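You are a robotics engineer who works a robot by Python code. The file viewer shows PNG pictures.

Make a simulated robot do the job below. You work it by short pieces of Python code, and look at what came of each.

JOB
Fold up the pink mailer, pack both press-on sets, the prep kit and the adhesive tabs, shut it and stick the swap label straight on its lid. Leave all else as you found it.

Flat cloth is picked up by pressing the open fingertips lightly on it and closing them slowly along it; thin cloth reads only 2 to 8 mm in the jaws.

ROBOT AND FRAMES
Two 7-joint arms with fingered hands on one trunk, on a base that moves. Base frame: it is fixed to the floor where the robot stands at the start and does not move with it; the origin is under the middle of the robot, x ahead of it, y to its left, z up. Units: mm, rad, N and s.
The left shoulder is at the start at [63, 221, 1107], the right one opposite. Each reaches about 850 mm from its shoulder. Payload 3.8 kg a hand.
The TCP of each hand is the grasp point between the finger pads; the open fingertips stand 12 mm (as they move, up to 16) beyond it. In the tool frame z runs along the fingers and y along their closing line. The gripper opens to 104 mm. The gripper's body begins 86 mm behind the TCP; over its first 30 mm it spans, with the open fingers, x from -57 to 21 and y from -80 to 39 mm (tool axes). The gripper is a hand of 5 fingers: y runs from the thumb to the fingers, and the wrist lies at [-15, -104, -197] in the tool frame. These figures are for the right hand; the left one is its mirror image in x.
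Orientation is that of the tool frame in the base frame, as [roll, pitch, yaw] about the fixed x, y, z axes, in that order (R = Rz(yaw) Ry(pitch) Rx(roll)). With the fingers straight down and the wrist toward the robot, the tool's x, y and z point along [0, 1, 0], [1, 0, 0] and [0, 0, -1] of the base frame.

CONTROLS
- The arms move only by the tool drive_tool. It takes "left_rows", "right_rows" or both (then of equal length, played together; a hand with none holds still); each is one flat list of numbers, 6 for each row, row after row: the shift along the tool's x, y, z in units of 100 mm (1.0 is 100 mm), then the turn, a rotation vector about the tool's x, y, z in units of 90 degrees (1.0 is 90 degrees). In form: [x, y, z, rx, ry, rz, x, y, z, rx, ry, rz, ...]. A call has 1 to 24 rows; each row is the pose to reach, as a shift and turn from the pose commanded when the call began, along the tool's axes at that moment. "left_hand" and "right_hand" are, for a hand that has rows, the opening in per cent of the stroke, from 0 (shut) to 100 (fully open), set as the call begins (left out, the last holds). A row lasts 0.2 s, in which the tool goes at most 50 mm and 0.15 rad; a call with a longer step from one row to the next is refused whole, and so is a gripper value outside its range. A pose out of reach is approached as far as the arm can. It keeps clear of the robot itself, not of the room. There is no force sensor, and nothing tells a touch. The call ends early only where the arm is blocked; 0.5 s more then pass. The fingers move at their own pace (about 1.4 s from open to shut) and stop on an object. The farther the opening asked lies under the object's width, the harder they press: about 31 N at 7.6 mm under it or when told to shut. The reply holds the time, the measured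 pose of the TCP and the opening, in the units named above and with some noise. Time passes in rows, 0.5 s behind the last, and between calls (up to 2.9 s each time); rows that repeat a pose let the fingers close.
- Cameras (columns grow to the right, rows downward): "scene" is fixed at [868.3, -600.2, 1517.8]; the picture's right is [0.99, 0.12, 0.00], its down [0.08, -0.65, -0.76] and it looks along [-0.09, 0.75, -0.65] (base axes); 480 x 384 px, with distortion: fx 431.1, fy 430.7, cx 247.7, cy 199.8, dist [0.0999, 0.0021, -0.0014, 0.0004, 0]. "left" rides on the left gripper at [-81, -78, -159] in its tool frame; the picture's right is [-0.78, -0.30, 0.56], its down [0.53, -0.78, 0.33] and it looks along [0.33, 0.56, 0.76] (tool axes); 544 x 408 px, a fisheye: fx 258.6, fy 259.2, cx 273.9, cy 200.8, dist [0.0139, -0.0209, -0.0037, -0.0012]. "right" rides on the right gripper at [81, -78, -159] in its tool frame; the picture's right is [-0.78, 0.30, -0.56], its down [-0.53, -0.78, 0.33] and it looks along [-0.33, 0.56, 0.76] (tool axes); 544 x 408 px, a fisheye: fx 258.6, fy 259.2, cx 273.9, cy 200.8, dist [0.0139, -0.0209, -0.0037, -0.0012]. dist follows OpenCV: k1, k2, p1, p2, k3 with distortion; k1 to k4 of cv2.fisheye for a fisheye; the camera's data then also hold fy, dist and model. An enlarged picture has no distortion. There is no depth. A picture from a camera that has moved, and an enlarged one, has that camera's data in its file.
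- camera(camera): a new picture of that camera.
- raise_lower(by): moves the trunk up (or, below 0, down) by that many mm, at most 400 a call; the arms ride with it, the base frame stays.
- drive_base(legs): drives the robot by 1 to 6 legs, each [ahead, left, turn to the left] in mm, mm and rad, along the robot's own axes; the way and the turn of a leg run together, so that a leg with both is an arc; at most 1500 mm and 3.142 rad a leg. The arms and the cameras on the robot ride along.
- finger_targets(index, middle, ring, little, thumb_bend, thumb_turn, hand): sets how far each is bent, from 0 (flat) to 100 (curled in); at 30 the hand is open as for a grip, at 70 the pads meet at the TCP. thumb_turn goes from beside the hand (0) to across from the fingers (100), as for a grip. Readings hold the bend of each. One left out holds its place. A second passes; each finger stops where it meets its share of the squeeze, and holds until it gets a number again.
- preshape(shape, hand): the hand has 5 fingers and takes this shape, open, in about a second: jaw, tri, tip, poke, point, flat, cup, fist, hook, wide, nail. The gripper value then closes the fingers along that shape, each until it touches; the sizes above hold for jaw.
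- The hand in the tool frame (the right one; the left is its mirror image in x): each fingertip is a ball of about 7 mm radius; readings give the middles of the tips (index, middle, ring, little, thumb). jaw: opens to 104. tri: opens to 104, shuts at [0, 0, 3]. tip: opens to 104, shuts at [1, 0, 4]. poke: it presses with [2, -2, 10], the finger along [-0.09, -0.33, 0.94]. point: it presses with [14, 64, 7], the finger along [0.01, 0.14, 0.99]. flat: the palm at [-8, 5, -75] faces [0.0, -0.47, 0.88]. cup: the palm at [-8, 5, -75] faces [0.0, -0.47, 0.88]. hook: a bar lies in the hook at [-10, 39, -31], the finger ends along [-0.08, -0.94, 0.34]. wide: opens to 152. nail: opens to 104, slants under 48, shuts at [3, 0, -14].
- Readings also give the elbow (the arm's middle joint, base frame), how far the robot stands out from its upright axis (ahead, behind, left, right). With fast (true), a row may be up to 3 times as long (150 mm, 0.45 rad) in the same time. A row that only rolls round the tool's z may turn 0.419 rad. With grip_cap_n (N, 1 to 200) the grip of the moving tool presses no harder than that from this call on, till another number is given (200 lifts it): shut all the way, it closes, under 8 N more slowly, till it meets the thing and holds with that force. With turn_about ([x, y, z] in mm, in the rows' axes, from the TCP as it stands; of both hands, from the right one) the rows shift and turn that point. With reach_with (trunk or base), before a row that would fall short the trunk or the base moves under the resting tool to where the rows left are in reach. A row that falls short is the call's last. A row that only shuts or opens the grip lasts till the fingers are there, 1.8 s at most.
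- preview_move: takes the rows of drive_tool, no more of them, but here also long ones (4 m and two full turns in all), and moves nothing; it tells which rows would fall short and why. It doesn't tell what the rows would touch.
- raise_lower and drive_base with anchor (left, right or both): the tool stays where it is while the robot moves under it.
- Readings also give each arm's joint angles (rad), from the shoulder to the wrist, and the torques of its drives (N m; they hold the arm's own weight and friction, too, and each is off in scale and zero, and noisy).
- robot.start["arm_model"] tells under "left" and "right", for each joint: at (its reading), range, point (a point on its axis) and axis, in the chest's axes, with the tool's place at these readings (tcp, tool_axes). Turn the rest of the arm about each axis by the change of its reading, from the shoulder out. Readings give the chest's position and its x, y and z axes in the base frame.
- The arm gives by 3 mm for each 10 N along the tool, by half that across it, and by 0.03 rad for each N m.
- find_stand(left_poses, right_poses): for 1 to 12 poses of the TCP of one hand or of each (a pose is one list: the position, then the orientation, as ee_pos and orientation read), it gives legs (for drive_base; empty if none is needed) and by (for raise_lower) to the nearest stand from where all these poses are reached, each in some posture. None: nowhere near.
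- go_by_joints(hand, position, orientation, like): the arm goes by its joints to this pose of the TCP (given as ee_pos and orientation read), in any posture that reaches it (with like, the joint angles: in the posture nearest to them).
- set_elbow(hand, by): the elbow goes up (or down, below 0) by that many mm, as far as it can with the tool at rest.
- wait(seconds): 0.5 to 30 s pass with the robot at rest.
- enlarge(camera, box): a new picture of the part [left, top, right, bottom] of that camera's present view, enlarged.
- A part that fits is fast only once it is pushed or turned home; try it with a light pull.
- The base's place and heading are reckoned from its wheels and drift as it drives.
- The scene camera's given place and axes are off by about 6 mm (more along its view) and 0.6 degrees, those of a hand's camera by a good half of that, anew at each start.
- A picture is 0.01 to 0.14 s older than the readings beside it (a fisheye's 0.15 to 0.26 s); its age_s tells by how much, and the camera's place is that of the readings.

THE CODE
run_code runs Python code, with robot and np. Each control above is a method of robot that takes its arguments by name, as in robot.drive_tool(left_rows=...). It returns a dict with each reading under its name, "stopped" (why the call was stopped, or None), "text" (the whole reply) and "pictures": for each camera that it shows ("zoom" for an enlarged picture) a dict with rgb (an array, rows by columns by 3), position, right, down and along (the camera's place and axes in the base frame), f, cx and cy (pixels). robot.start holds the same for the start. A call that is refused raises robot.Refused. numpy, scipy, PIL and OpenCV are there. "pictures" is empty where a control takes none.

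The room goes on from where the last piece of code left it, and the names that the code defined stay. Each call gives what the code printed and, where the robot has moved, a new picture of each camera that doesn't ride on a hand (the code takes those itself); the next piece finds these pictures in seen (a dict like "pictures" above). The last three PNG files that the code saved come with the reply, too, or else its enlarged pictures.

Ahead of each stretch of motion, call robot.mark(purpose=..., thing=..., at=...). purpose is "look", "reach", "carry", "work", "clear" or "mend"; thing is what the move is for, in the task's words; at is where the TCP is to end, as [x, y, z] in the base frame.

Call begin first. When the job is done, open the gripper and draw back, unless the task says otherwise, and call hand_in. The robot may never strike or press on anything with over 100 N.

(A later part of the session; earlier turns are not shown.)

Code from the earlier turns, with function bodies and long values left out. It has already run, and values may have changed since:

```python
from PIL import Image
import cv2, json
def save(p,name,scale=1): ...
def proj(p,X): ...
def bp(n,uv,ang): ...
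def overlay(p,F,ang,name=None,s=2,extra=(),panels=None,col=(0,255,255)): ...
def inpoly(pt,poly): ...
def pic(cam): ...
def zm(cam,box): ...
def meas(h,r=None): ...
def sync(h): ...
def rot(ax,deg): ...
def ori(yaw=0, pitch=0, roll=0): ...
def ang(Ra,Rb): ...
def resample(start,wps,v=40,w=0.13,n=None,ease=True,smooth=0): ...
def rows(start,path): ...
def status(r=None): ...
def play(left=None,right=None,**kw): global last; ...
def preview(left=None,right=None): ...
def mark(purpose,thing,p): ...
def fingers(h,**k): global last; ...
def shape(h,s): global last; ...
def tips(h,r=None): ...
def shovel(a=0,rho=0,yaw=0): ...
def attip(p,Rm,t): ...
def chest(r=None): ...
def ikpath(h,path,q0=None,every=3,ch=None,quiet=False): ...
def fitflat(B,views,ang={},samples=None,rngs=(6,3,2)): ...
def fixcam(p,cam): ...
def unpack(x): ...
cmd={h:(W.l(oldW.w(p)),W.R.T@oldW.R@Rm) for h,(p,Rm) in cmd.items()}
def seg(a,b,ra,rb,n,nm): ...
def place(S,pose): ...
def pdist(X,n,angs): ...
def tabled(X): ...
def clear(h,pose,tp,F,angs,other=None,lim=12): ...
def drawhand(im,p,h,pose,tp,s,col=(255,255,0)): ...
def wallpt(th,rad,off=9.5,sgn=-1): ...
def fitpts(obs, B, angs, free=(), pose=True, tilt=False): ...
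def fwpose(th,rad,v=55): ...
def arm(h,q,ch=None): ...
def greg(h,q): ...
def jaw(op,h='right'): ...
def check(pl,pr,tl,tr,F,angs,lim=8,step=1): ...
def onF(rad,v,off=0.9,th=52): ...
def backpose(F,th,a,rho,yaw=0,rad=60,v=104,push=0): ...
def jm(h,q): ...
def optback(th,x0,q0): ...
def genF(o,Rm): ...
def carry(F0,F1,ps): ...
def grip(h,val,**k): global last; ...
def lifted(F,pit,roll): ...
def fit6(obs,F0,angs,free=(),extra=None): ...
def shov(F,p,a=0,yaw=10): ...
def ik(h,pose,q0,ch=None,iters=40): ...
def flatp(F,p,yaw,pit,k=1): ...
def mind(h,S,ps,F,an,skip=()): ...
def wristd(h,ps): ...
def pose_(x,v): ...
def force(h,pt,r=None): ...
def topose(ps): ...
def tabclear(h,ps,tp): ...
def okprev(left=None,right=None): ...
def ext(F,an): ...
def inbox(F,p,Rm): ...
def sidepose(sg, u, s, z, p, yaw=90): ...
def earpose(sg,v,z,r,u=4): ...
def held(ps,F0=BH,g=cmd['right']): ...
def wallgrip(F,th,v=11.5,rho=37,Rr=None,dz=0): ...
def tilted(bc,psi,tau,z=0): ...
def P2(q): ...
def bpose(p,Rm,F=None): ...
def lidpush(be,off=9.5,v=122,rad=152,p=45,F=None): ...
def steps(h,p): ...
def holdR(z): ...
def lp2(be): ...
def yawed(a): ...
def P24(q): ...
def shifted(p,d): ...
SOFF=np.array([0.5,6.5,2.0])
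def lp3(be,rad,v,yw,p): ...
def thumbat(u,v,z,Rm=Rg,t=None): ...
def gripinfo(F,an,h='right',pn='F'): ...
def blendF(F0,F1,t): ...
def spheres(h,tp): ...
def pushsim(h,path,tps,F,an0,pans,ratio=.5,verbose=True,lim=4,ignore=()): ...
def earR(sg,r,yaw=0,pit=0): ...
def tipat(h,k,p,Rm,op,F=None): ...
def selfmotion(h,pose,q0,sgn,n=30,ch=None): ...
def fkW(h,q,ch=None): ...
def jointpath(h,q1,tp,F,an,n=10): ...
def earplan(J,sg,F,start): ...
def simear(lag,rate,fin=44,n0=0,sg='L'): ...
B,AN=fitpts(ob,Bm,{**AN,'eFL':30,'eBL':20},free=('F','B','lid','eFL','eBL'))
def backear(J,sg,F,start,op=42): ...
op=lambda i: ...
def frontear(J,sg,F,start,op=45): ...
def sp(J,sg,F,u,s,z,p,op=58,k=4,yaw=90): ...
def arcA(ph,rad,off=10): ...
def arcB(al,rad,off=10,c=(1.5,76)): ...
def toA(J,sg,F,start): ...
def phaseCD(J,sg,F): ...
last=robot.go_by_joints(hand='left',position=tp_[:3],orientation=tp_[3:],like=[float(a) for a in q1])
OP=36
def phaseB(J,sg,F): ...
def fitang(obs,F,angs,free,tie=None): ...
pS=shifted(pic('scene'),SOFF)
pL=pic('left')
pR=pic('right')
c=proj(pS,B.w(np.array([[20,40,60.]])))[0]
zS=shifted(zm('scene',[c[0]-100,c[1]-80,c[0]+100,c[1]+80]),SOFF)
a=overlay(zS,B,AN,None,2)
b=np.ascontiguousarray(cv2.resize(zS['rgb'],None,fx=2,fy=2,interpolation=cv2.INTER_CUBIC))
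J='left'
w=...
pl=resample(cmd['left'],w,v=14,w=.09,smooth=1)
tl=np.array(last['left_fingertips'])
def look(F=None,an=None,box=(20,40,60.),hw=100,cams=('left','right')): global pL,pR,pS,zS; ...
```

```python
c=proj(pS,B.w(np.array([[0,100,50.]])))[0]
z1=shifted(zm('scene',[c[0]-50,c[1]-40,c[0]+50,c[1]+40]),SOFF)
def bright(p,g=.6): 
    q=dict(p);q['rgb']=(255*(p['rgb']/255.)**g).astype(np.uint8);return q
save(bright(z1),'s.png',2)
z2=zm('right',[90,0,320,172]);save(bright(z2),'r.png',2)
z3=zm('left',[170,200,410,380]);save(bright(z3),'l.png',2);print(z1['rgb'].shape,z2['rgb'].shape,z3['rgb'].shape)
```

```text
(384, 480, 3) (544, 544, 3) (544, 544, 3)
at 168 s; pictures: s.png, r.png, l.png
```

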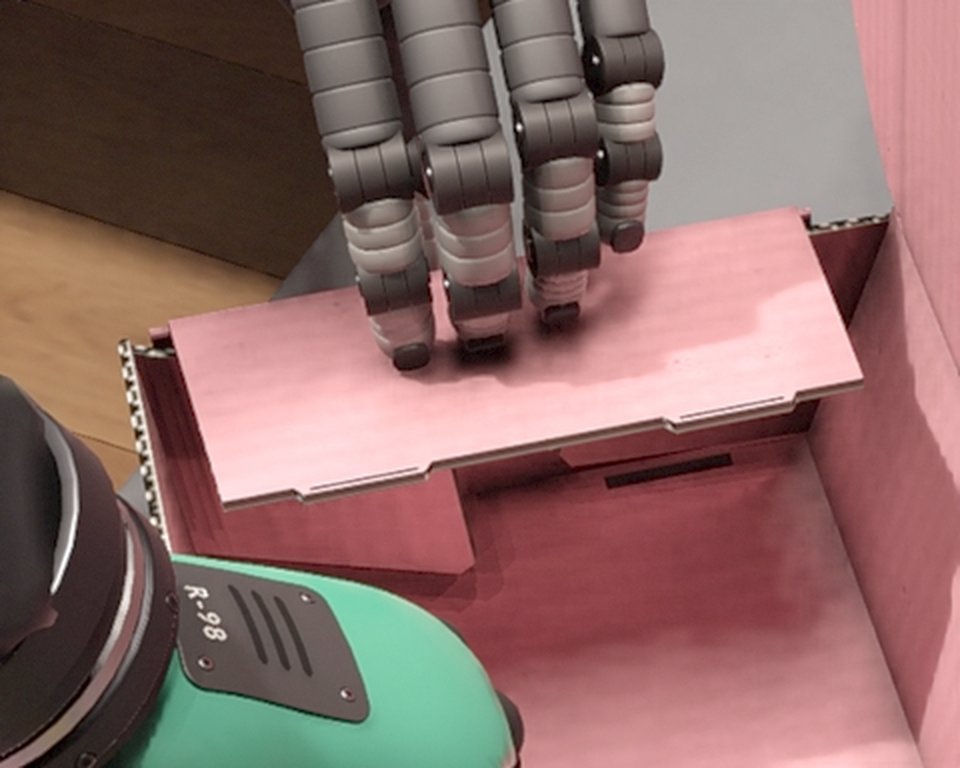

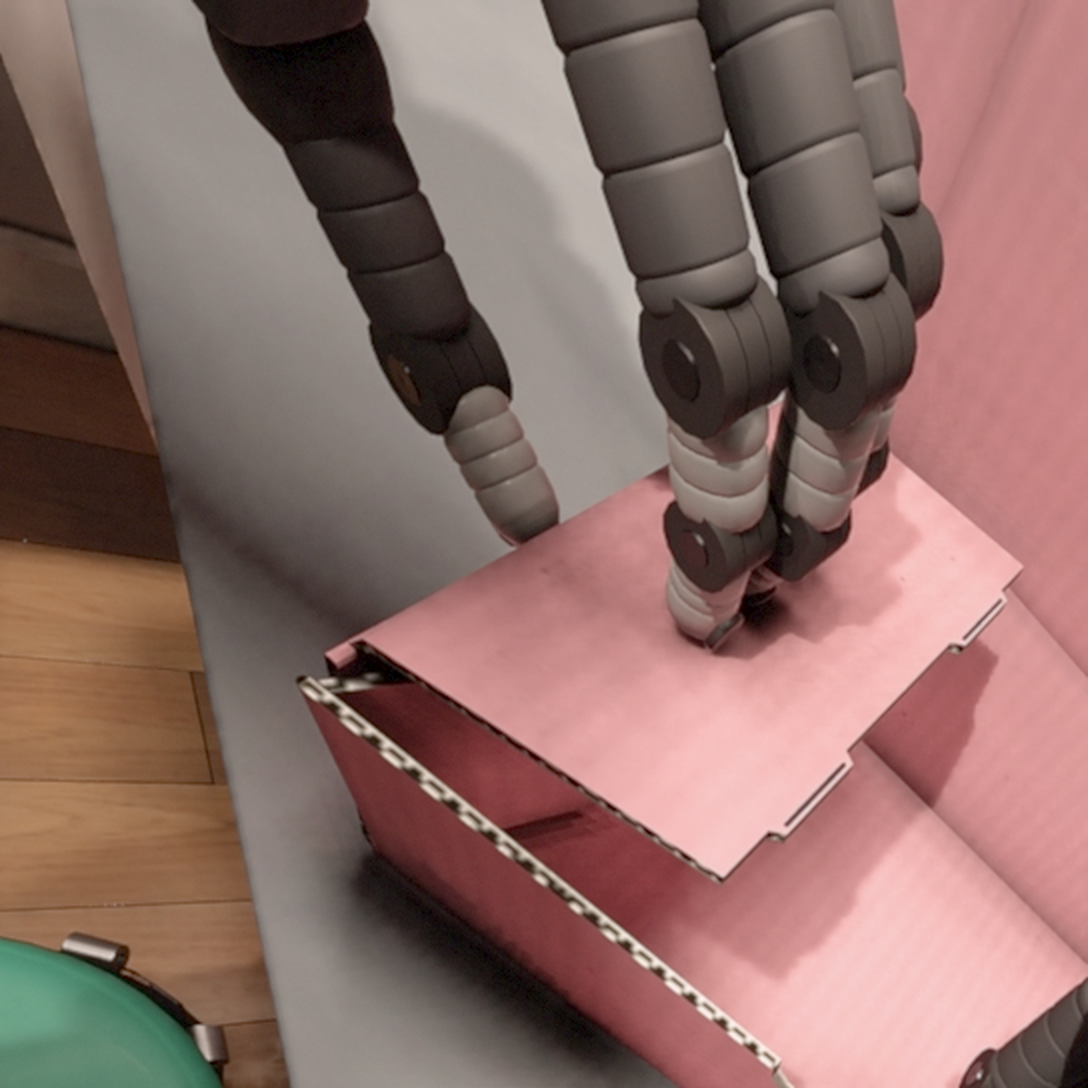

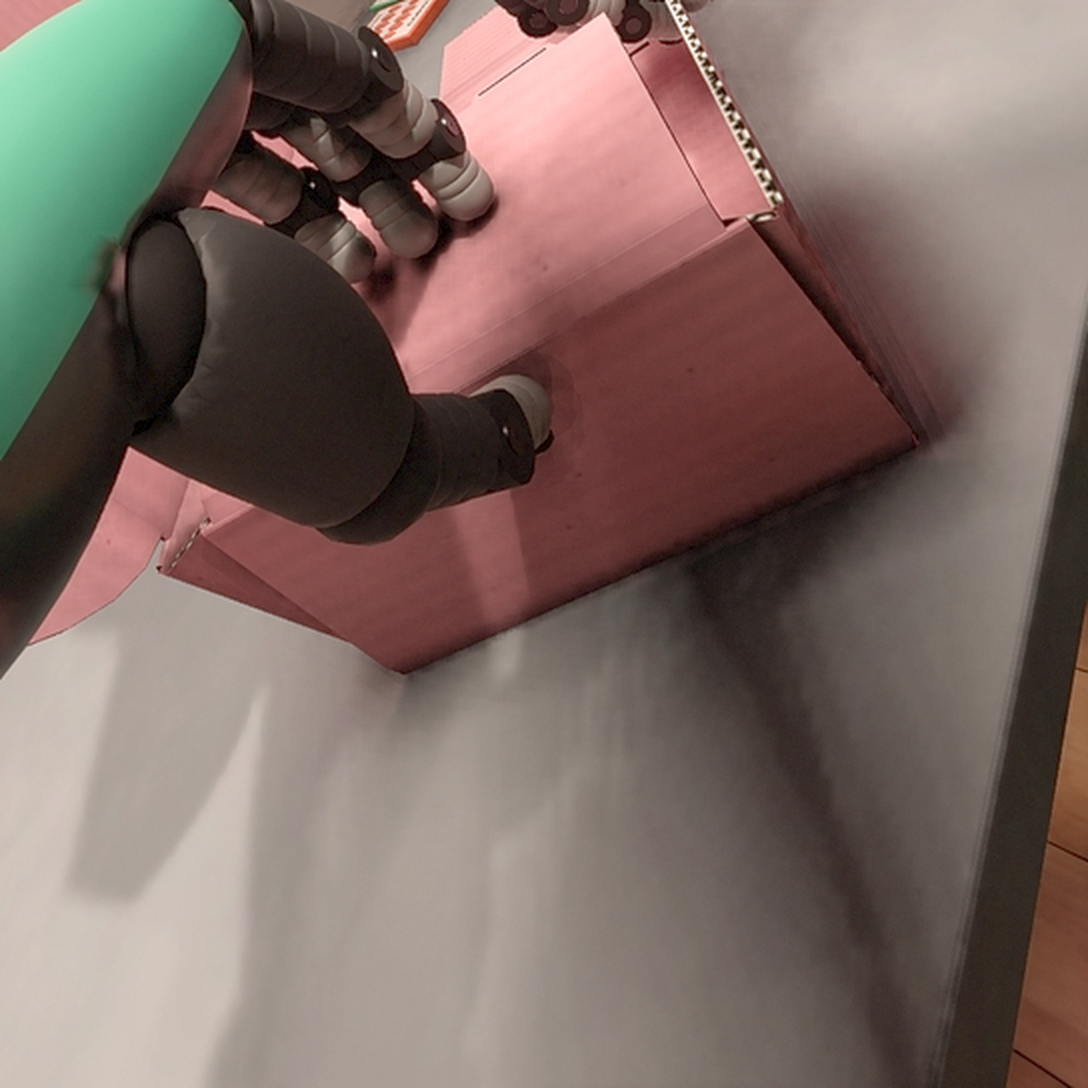

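```python
T_=-1.8
obs=[(z1,'iL',[-68.4,270,T_],P2((224,501))),(z1,'iL',[68.4,270,T_],P2((862,378))),(z1,'sL',[-68.4,192.4,T_],P2((168,321))),(z1,'sL',[68.4,192.4,T_],P2((795,208))),
(z1,'F',[-147.5,115.7,-.9],P2((124,342))),(z1,'eFL',[-77,180.5,0],P2((462,573))),(z1,'eFL',[-81.6,185.5,0],P2((473,565))),(z1,'eBL',[77,180.5,0],P2((574,467))),(z1,'eBL',[81.8,185.4,0],P2((560,458))),
(z1,'eBL',[145,115.5,0],P2((890,218))),(z1,'base',[74.5,115.5,0],P2((806,433))),
(z2,'iL',[-68.4,270,T_],P2((722,876))),(z2,'iL',[68.4,270,T_],P2((1022,566))),(z2,'sL',[-68.4,192.4,T_],P2((360,643))),(z2,'F',[-147.5,115.7,-.9],P2((300,680))),
(z3,'iL',[-68.4,270,T_],P2((605,14))),(z3,'oL',[-75.5,192.4,T_],P2((748,220))),(z3,'oL',[-75.5,118.5,T_],P2((917,442))),(z3,'oL',[75.5,118.5,T_],P2((403,673))),(z3,'oL',[75.5,192.4,T_],P2((200,533))),(z3,'eBL',[145,115.5,T_],P2((162,570)))]
B1,A1=fitpts(obs,B,AN,['oL','sL','iL','F','B','eFL','eBL'])
for n,uv in (('eFL',[-142.3,160.1]),('eFL',[-129.2,185.5]),('eBL',[142.2,160.2]),('eBL',[129.2,185.4]),('sL',[0,192.4]),('sL',[0,199]),('iL',[0,234]),('iL',[0,270])):
    X=bp(n,uv,A1);print(n,uv,np.round([X[0],118.5-X[1],X[2]],1))
T=B1.l(tips('left'));print(np.c_[T[:,0],118.5-T[:,1],T[:,2]].round(1))
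overlay(bright(z1),B1,A1,'s.png',2);overlay(bright(z2),B1,A1,'r.png',2);overlay(bright(z3),B1,A1,'l.png',2)
```

```text
pose [ 11.5 -33. ] 36.9 {'F': 85.5, 'B': 73.0, 'lid': 18, 'eFL': 116.5, 'eBL': 105.0, 'oL': 93.0, 'sL': -1.7, 'iL': 82.1} res mm [1.2 1.4 2.2 4.4 1.8 2.4 1.1 0.2 0.5 2.1 0.6 1.4 0.9 1.7 1.1 1.  2.4 2.
 3.1 2.1 0.5]
eFL [-142.3, 160.1] [-40.3  22.6  70.7]
eFL [-129.2, 185.5] [-16.6  34.   59.5]
eBL [142.2, 160.2] [53.  14.6 77.4]
eBL [129.2, 185.4] [25.9 21.1 72. ]
sL [0, 192.4] [ 0.   3.9 73.8]
sL [0, 199] [ 0.   4.1 80.4]
iL [0, 234] [ 0.  38.8 84.4]
iL [0, 270] [ 0.  74.6 88.6]
[[-24.8  33.7  91.7]
 [ -8.9  34.   92.4]
 [  8.9  32.9  95.9]
 [ 24.4  28.4 107.8]
 [-18.1 -12.5  67.3]]
at 168 s; pictures: s.png, r.png, l.png
```

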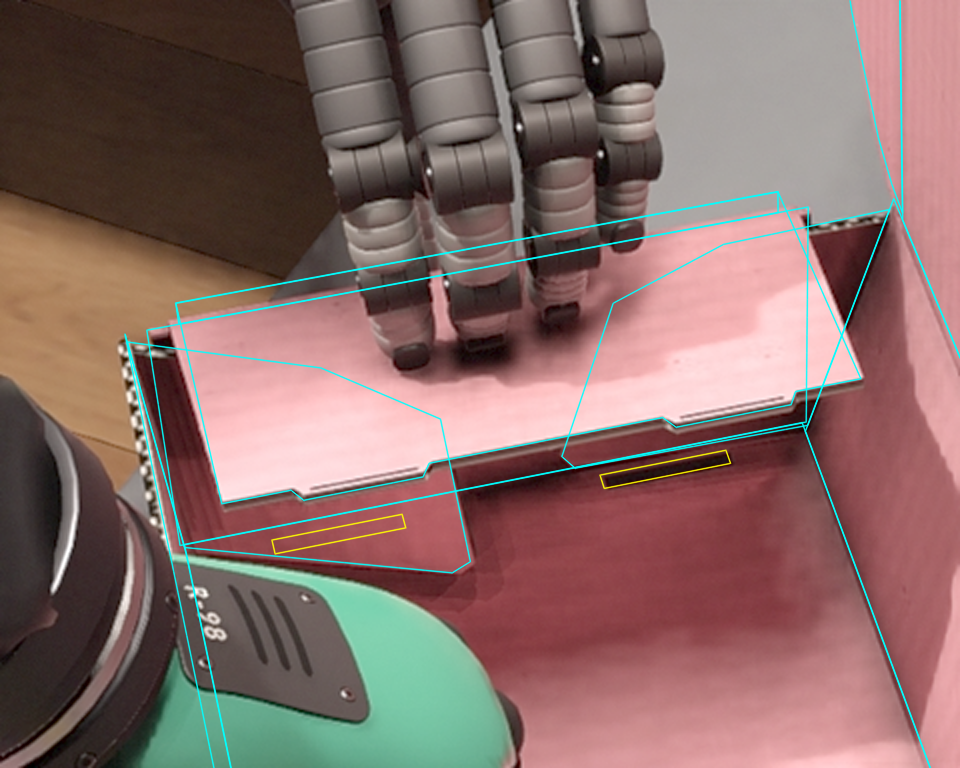

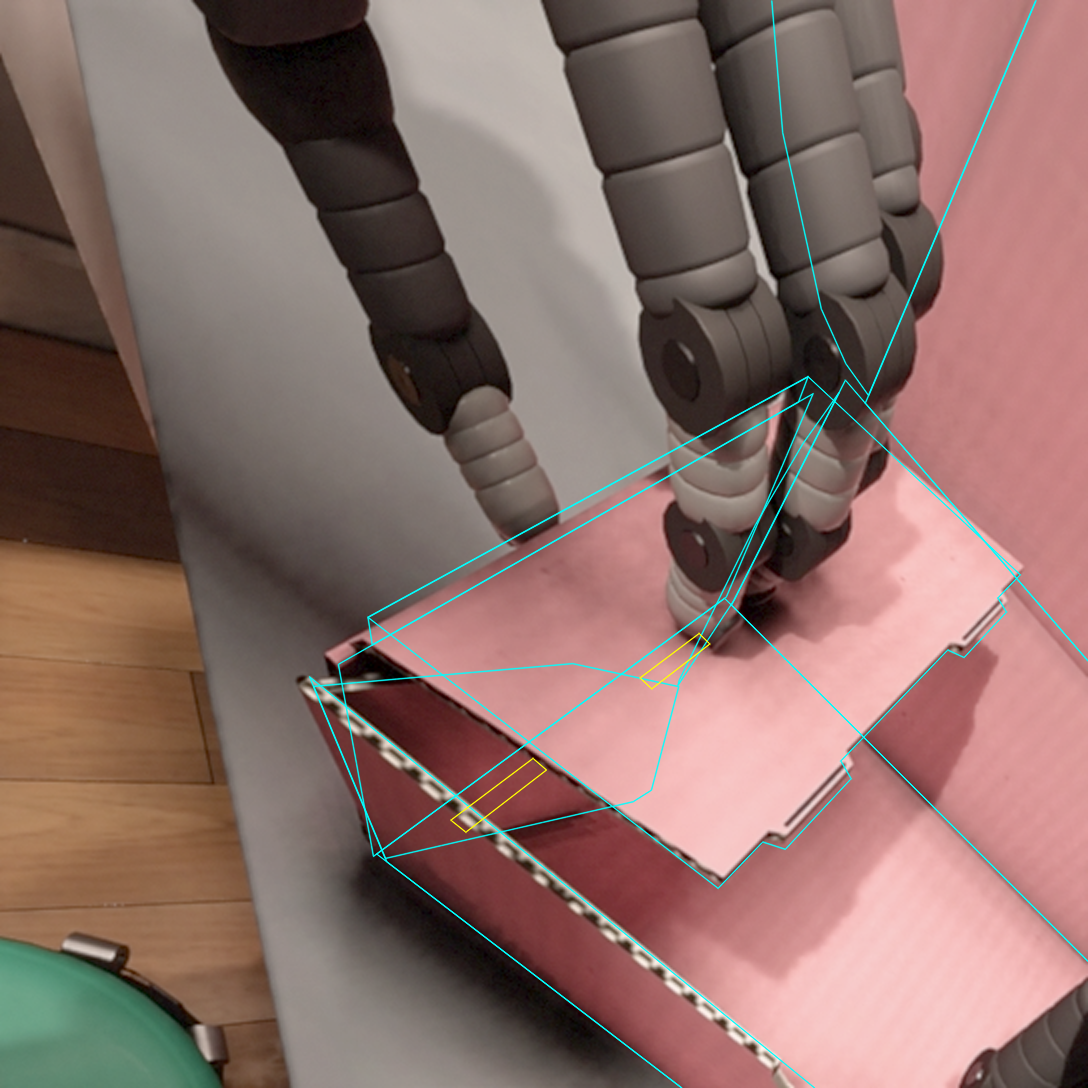

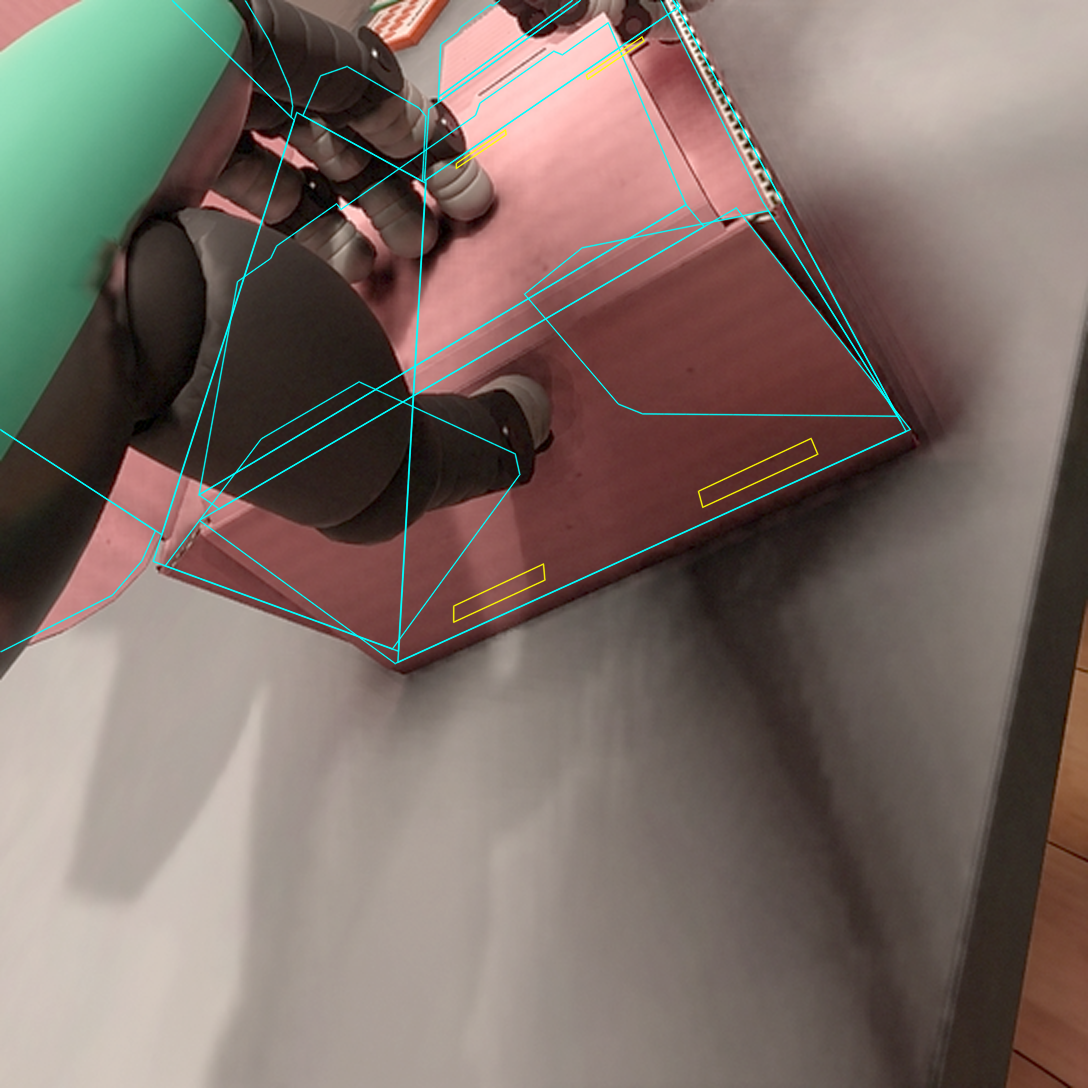

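```python
A0=dict(AN,sL=72,oL=93)
B1,A1=fitpts(obs,B,A0,['oL','iL','F','B','eFL','eBL'])
B=B1;AN=A1
def sz(X): X=B.l(X);return np.round(np.c_[X[...,0],118.5-X[...,1],X[...,2]],1)
tl=np.array(last['left_fingertips']);print('cmd tips',sz(tl@cmd['left'][1].T+cmd['left'][0]));print('meas',sz(tips('left')))
Rl=B.R.T@cmd['left'][1];print(Rl.round(2),np.degrees(np.arctan2(-Rl[1,2],-Rl[2,2])))
def fB(h,pt): f_,r_=force(h,pt);return (B.R.T@f_).round(1)
print(fB('left',tips('left')[1]))
```

```text
pose [ 11.4 -33.1] 37.0 {'F': 85.8, 'B': 72.7, 'lid': 18, 'eFL': 116.2, 'eBL': 105.3, 'oL': 91.4, 'sL': 72, 'iL': 4.9} res mm [0.7 0.5 2.7 5.4 1.8 2.6 1.3 0.2 0.5 2.1 0.8 3.8 4.4 4.1 1.2 2.2 1.1 2.
 2.8 1.3 0.7]
cmd tips [[-23.6  34.2  85.2]
 [ -7.7  34.7  85.8]
 [ 10.1  33.7  89.1]
 [ 25.7  29.4 101. ]
 [-16.9 -12.2  61.3]]
meas [[-24.4  33.6  91.7]
 [ -8.6  34.   92.4]
 [  9.2  33.   95.9]
 [ 24.7  28.4 107.8]
 [-17.7 -12.5  67.3]]
[[ 1.   -0.01 -0.01]
 [-0.01 -0.88 -0.47]
 [ 0.    0.47 -0.88]] 28.15541780710472
[ 4.4 -7.7 -9.3]
at 168 s; pictures: none, as the robot has not moved
```

```python
def fp(u,s,z,p,op=36,J='left',sg=1): return sp(J,sg,B,u,s,z,p,op,k=1)
pl=resample(cmd['left'],[fp(-9,30,84,36)],n=3)
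print(steps('left',pl),okprev(left=pl))
mark('work','left inner flap of the pink mailer',pl[-1][0]);play(left=pl);status()
print(sz(tips('left')));print(fB('left',tips('left')[1]),fB('right',meas('right')[0]))
def look2(name=True,an=None):
    global z1,z2,z3,pS
    an=an or AN
    pS=shifted(pic('scene'),SOFF);c=proj(pS,B.w(np.array([[0,100,50.]])))[0]
    z1=shifted(zm('scene',[c[0]-50,c[1]-40,c[0]+50,c[1]+40]),SOFF);z2=zm('right',[90,0,320,172]);z3=zm('left',[170,200,410,380])
    for z_,n in ((z1,'s.png'),(z2,'r.png'),(z3,'l.png')): save(bright(z_),n,2)
look2()
```

```text
(np.float64(2.0), np.float64(0.046)) True
left pos [-71.6  45.2  77.4] err [-0.1  0.9  5. ] roterr [-0.1 -0.6  0.4] open 35.9 q [ 0.56  1.   -1.2   1.97 -0.66 -0.04  1.51]
right pos [ -25.1 -114.8   42.2] err [ 3.8 -0.9 10.6] roterr [ 0.2 -0.7 -0.4] open 0.3 q [ 0.37  0.42 -0.45  1.76  0.66 -1.36 -0.24]
t 169.6 stopped None
[[-25.6  29.1  89.1]
 [ -6.9  32.3  90.6]
 [  8.1  27.4  93.1]
 [ 23.5  21.1 104.3]
 [-19.5 -13.5  58.8]]
[ 1.1 -4.5 -8.9] [  0.2   1.5 -14.5]
at 170 s; pictures: scene, s.png, r.png, l.png
```

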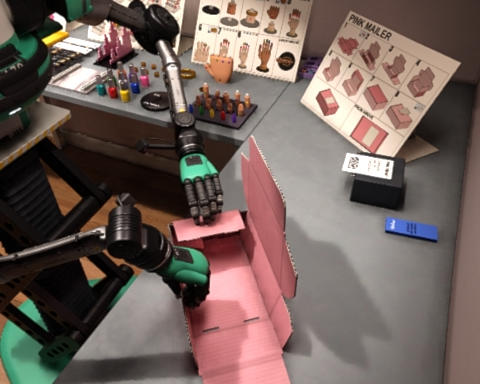

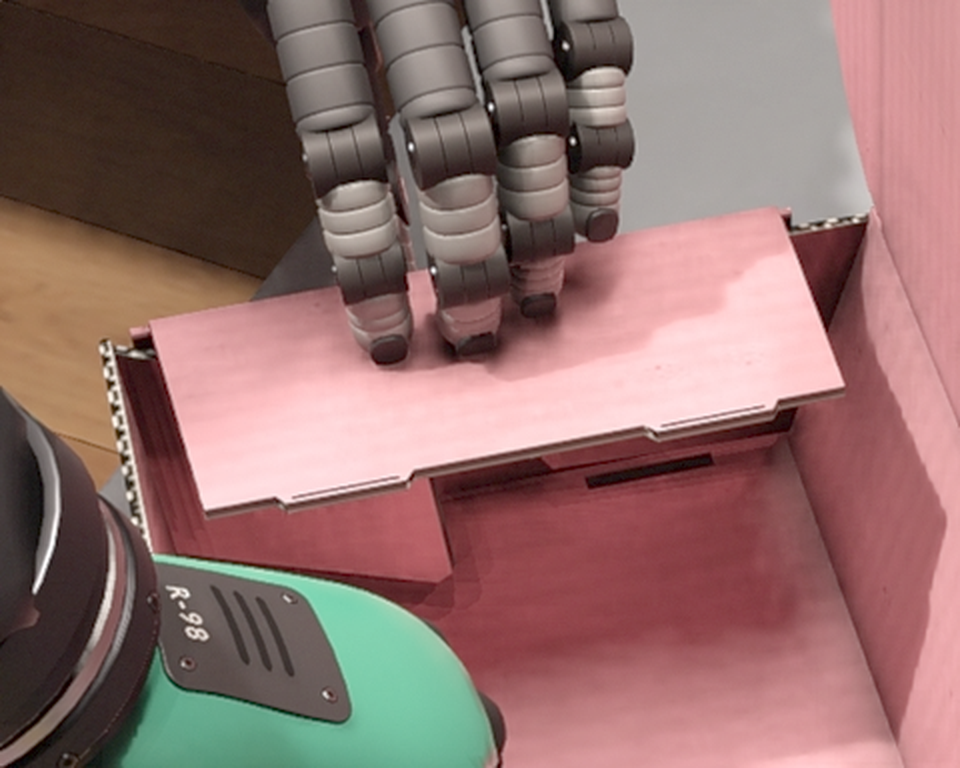

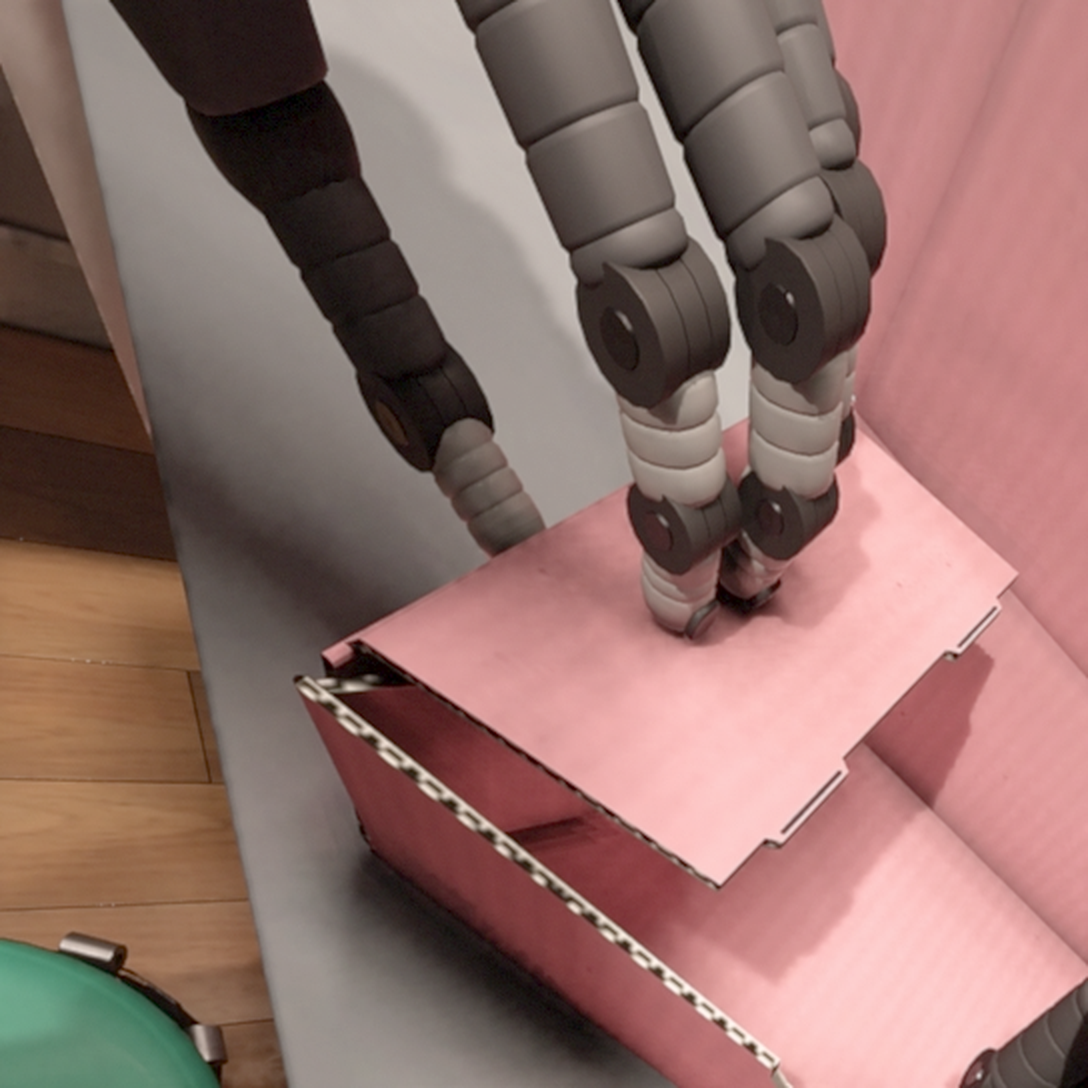

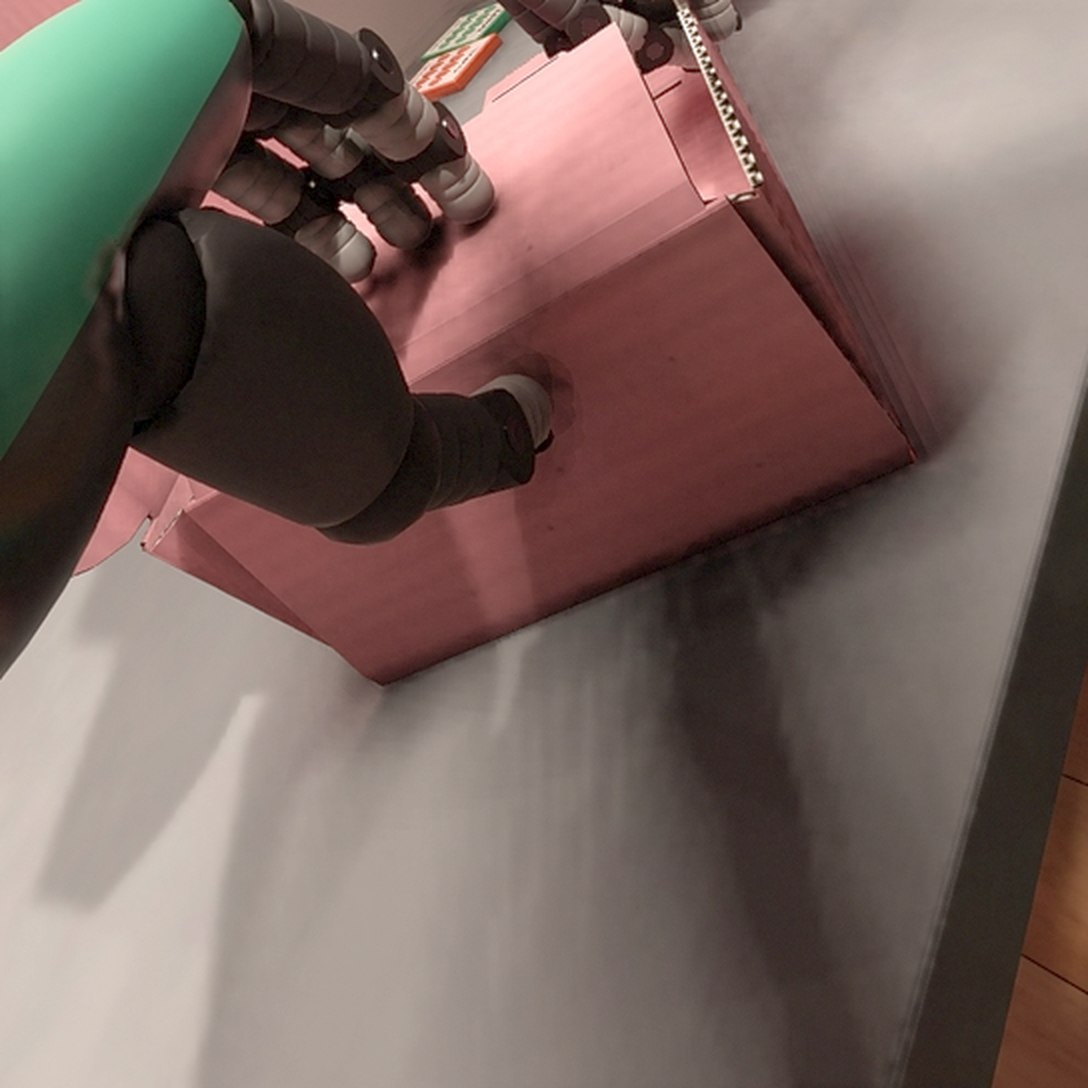

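```python
zprev=(z1,z2,z3);pRp=pic('right')
last=robot.wait(seconds=3);status();print(sz(tips('left')));print(fB('left',tips('left')[1]))
look2();pR=pic('right')
def cmp(a,b,name,s=2):
    g=lambda p:cv2.cvtColor(bright(p)['rgb'],cv2.COLOR_RGB2GRAY)
    Image.fromarray(cv2.resize(np.dstack([g(a),g(b),g(b)]),None,fx=s,fy=s,interpolation=cv2.INTER_CUBIC)).save(name)
cmp(zprev[0],z1,'s.png');cmp(pRp,pR,'r.png');cmp(zprev[2],z3,'l.png')
```

```text
left pos [-69.1  44.7  79. ] err [2.4 0.5 6.6] roterr [ 0.  -0.7  0.3] open 35.5 q [ 0.56  1.   -1.2   1.97 -0.65 -0.04  1.51]
right pos [ -26.1 -115.4   40.7] err [ 2.9 -1.6  9.1] roterr [ 0.2 -0.6 -0.4] open 0.0 q [ 0.37  0.42 -0.45  1.76  0.66 -1.36 -0.24]
t 172.6 stopped None
[[-23.   31.1  90.3]
 [ -6.5  31.   92.6]
 [  9.7  29.3  94.8]
 [ 25.1  23.  106. ]
 [-17.  -12.1  60.9]]
[-0.6  0.6 -9.3]
at 173 s; pictures: scene, s.png, r.png, l.png
```

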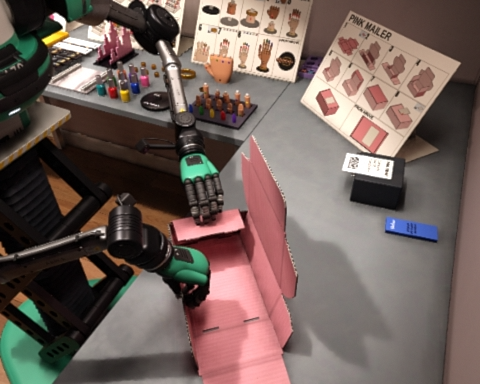

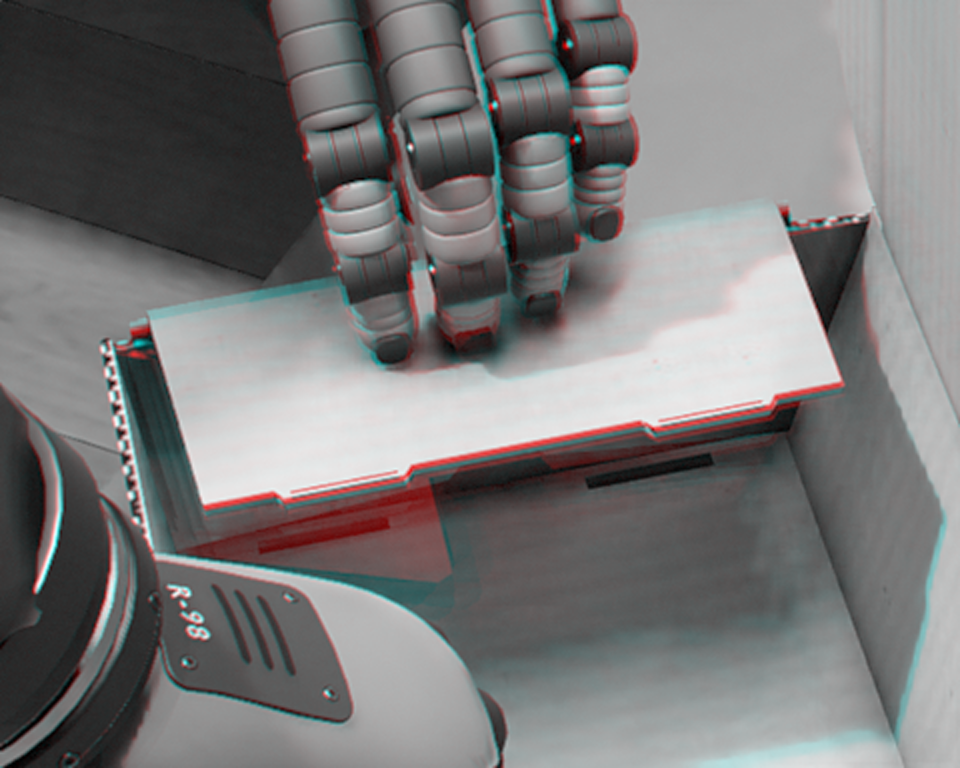

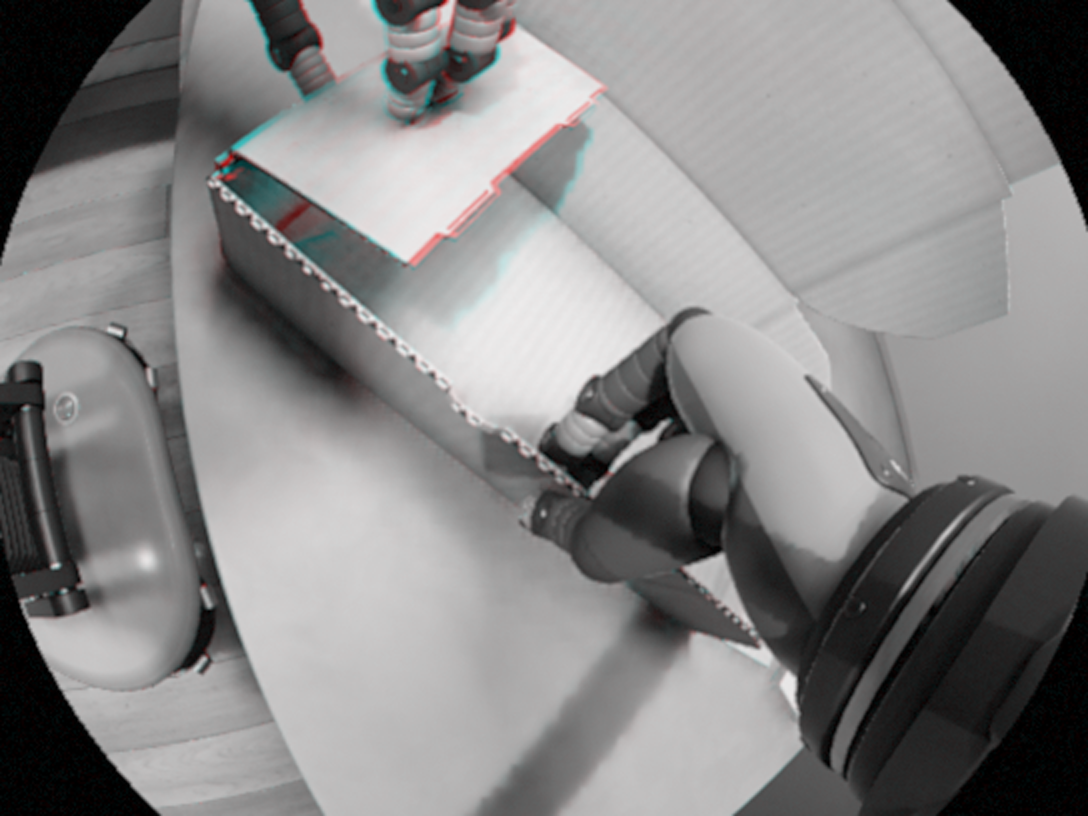

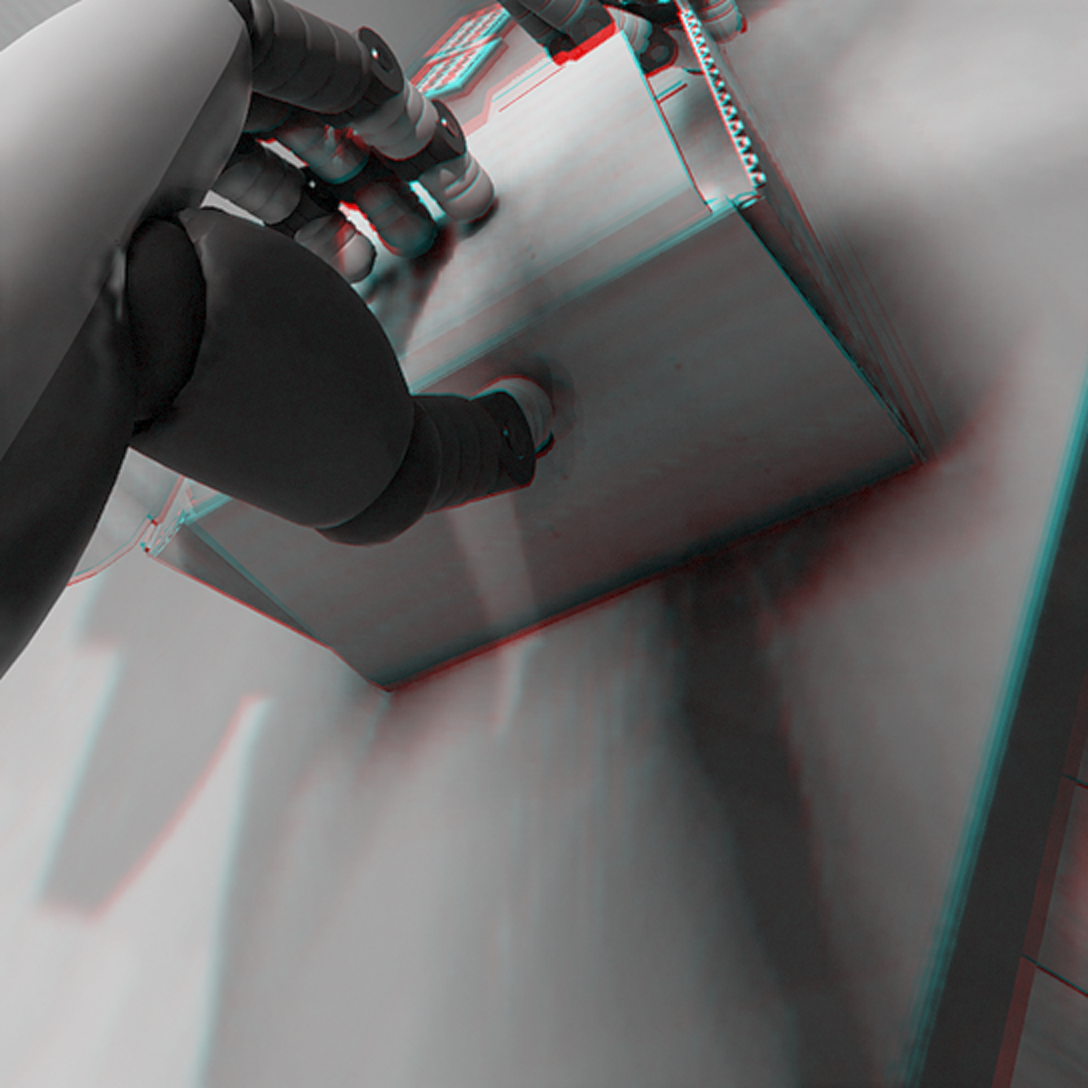

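```python
c=proj(pS,B.w(np.array([[65,110,70.]])))[0]
za=shifted(zm('scene',[c[0]-40,c[1]-32,c[0]+40,c[1]+32]),SOFF);save(bright(za),'s.png',2)
pL=pic('left');c=proj(pL,B.w(np.array([[-72,112,74.]])))[0]
zb=zm('left',[c[0]-45,c[1]-45,c[0]+45,c[1]+45]);save(bright(zb),'l.png',2)
c=proj(pR,B.w(np.array([[-70,105,74.]])))[0]
zc=zm('right',[c[0]-45,c[1]-45,c[0]+45,c[1]+45]);save(bright(zc),'r.png',2)
```

```text
at 173 s; pictures: s.png, l.png, r.png
```

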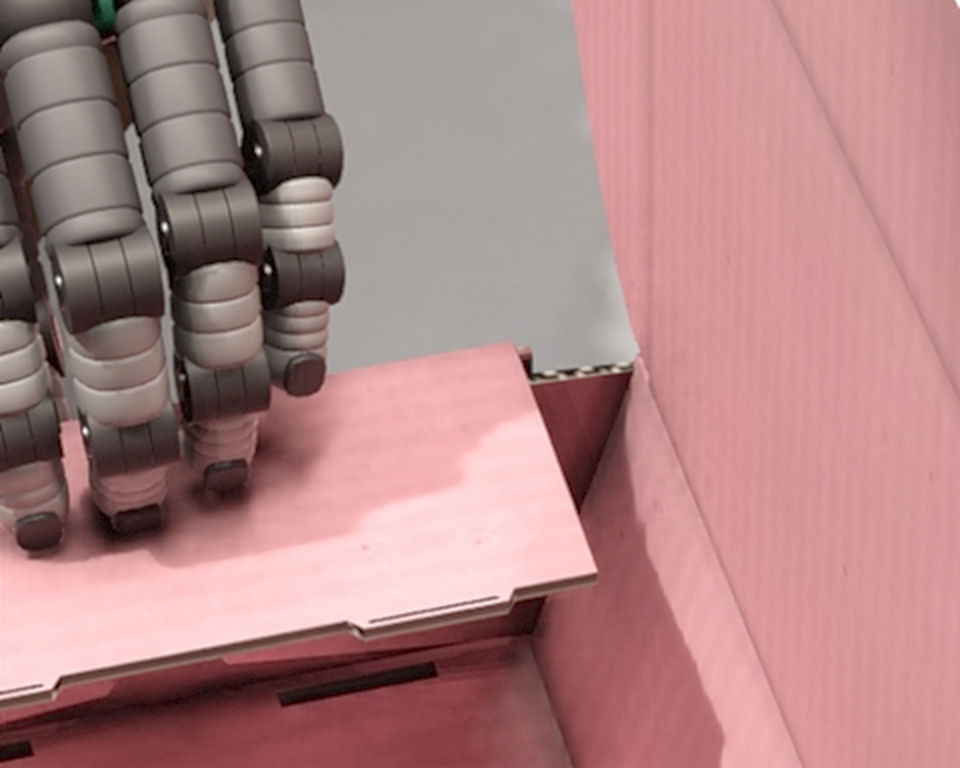

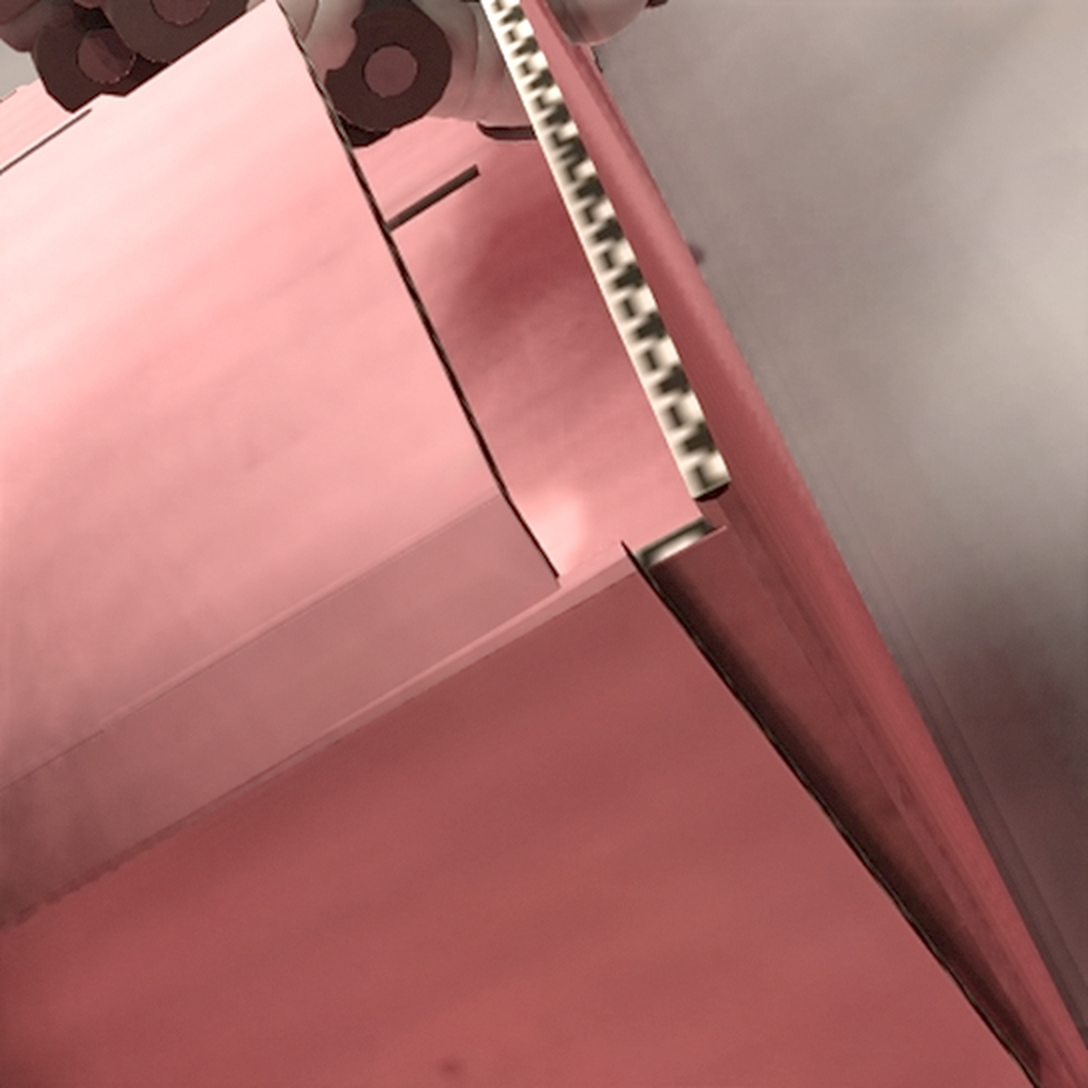

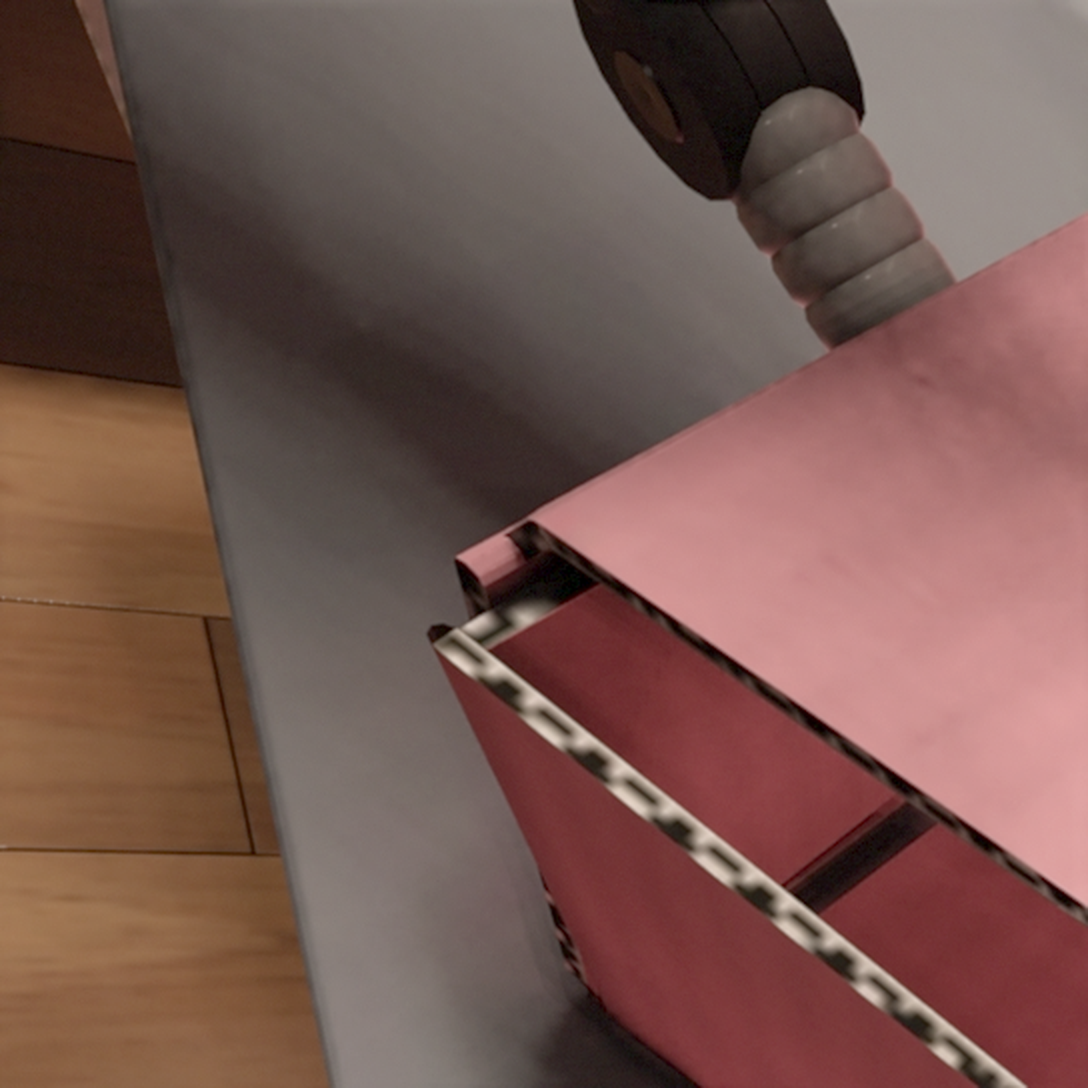

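```python
pl=resample(cmd['left'],[fp(-9,30.5,74,36)],n=4)
print(steps('left',pl),okprev(left=pl))
mark('work','left inner flap of the pink mailer',pl[-1][0]);play(left=pl);status()
print(sz(tips('left')));print(fB('left',tips('left')[1]),fB('right',meas('right')[0]))
zprev=(z1,z2,z3);pRp=pR;look2();pR=pic('right');cmp(pRp,pR,'r.png')
```

```text
(np.float64(2.5), np.float64(0.0)) True
left pos [-69.   44.5  74. ] err [ 2.2  0.7 11.6] roterr [-0.4 -1.1  0.3] open 36.6 q [ 0.52  0.98 -1.15  1.96 -0.67 -0.02  1.49]
right pos [ -26.6 -115.8   40.6] err [ 2.4 -2.   9. ] roterr [ 0.2 -0.6 -0.4] open 0.3 q [ 0.37  0.42 -0.45  1.75  0.66 -1.36 -0.24]
t 174.0 stopped None
[[-23.   31.2  85.5]
 [ -6.4  31.1  87.8]
 [  9.7  29.3  90. ]
 [ 25.1  22.9 101.2]
 [-17.9 -11.   55.8]]
[ -1.2  -4.2 -17.4] [  0.7   1.  -15.3]
at 174 s; pictures: scene, s.png, l.png, r.png
```

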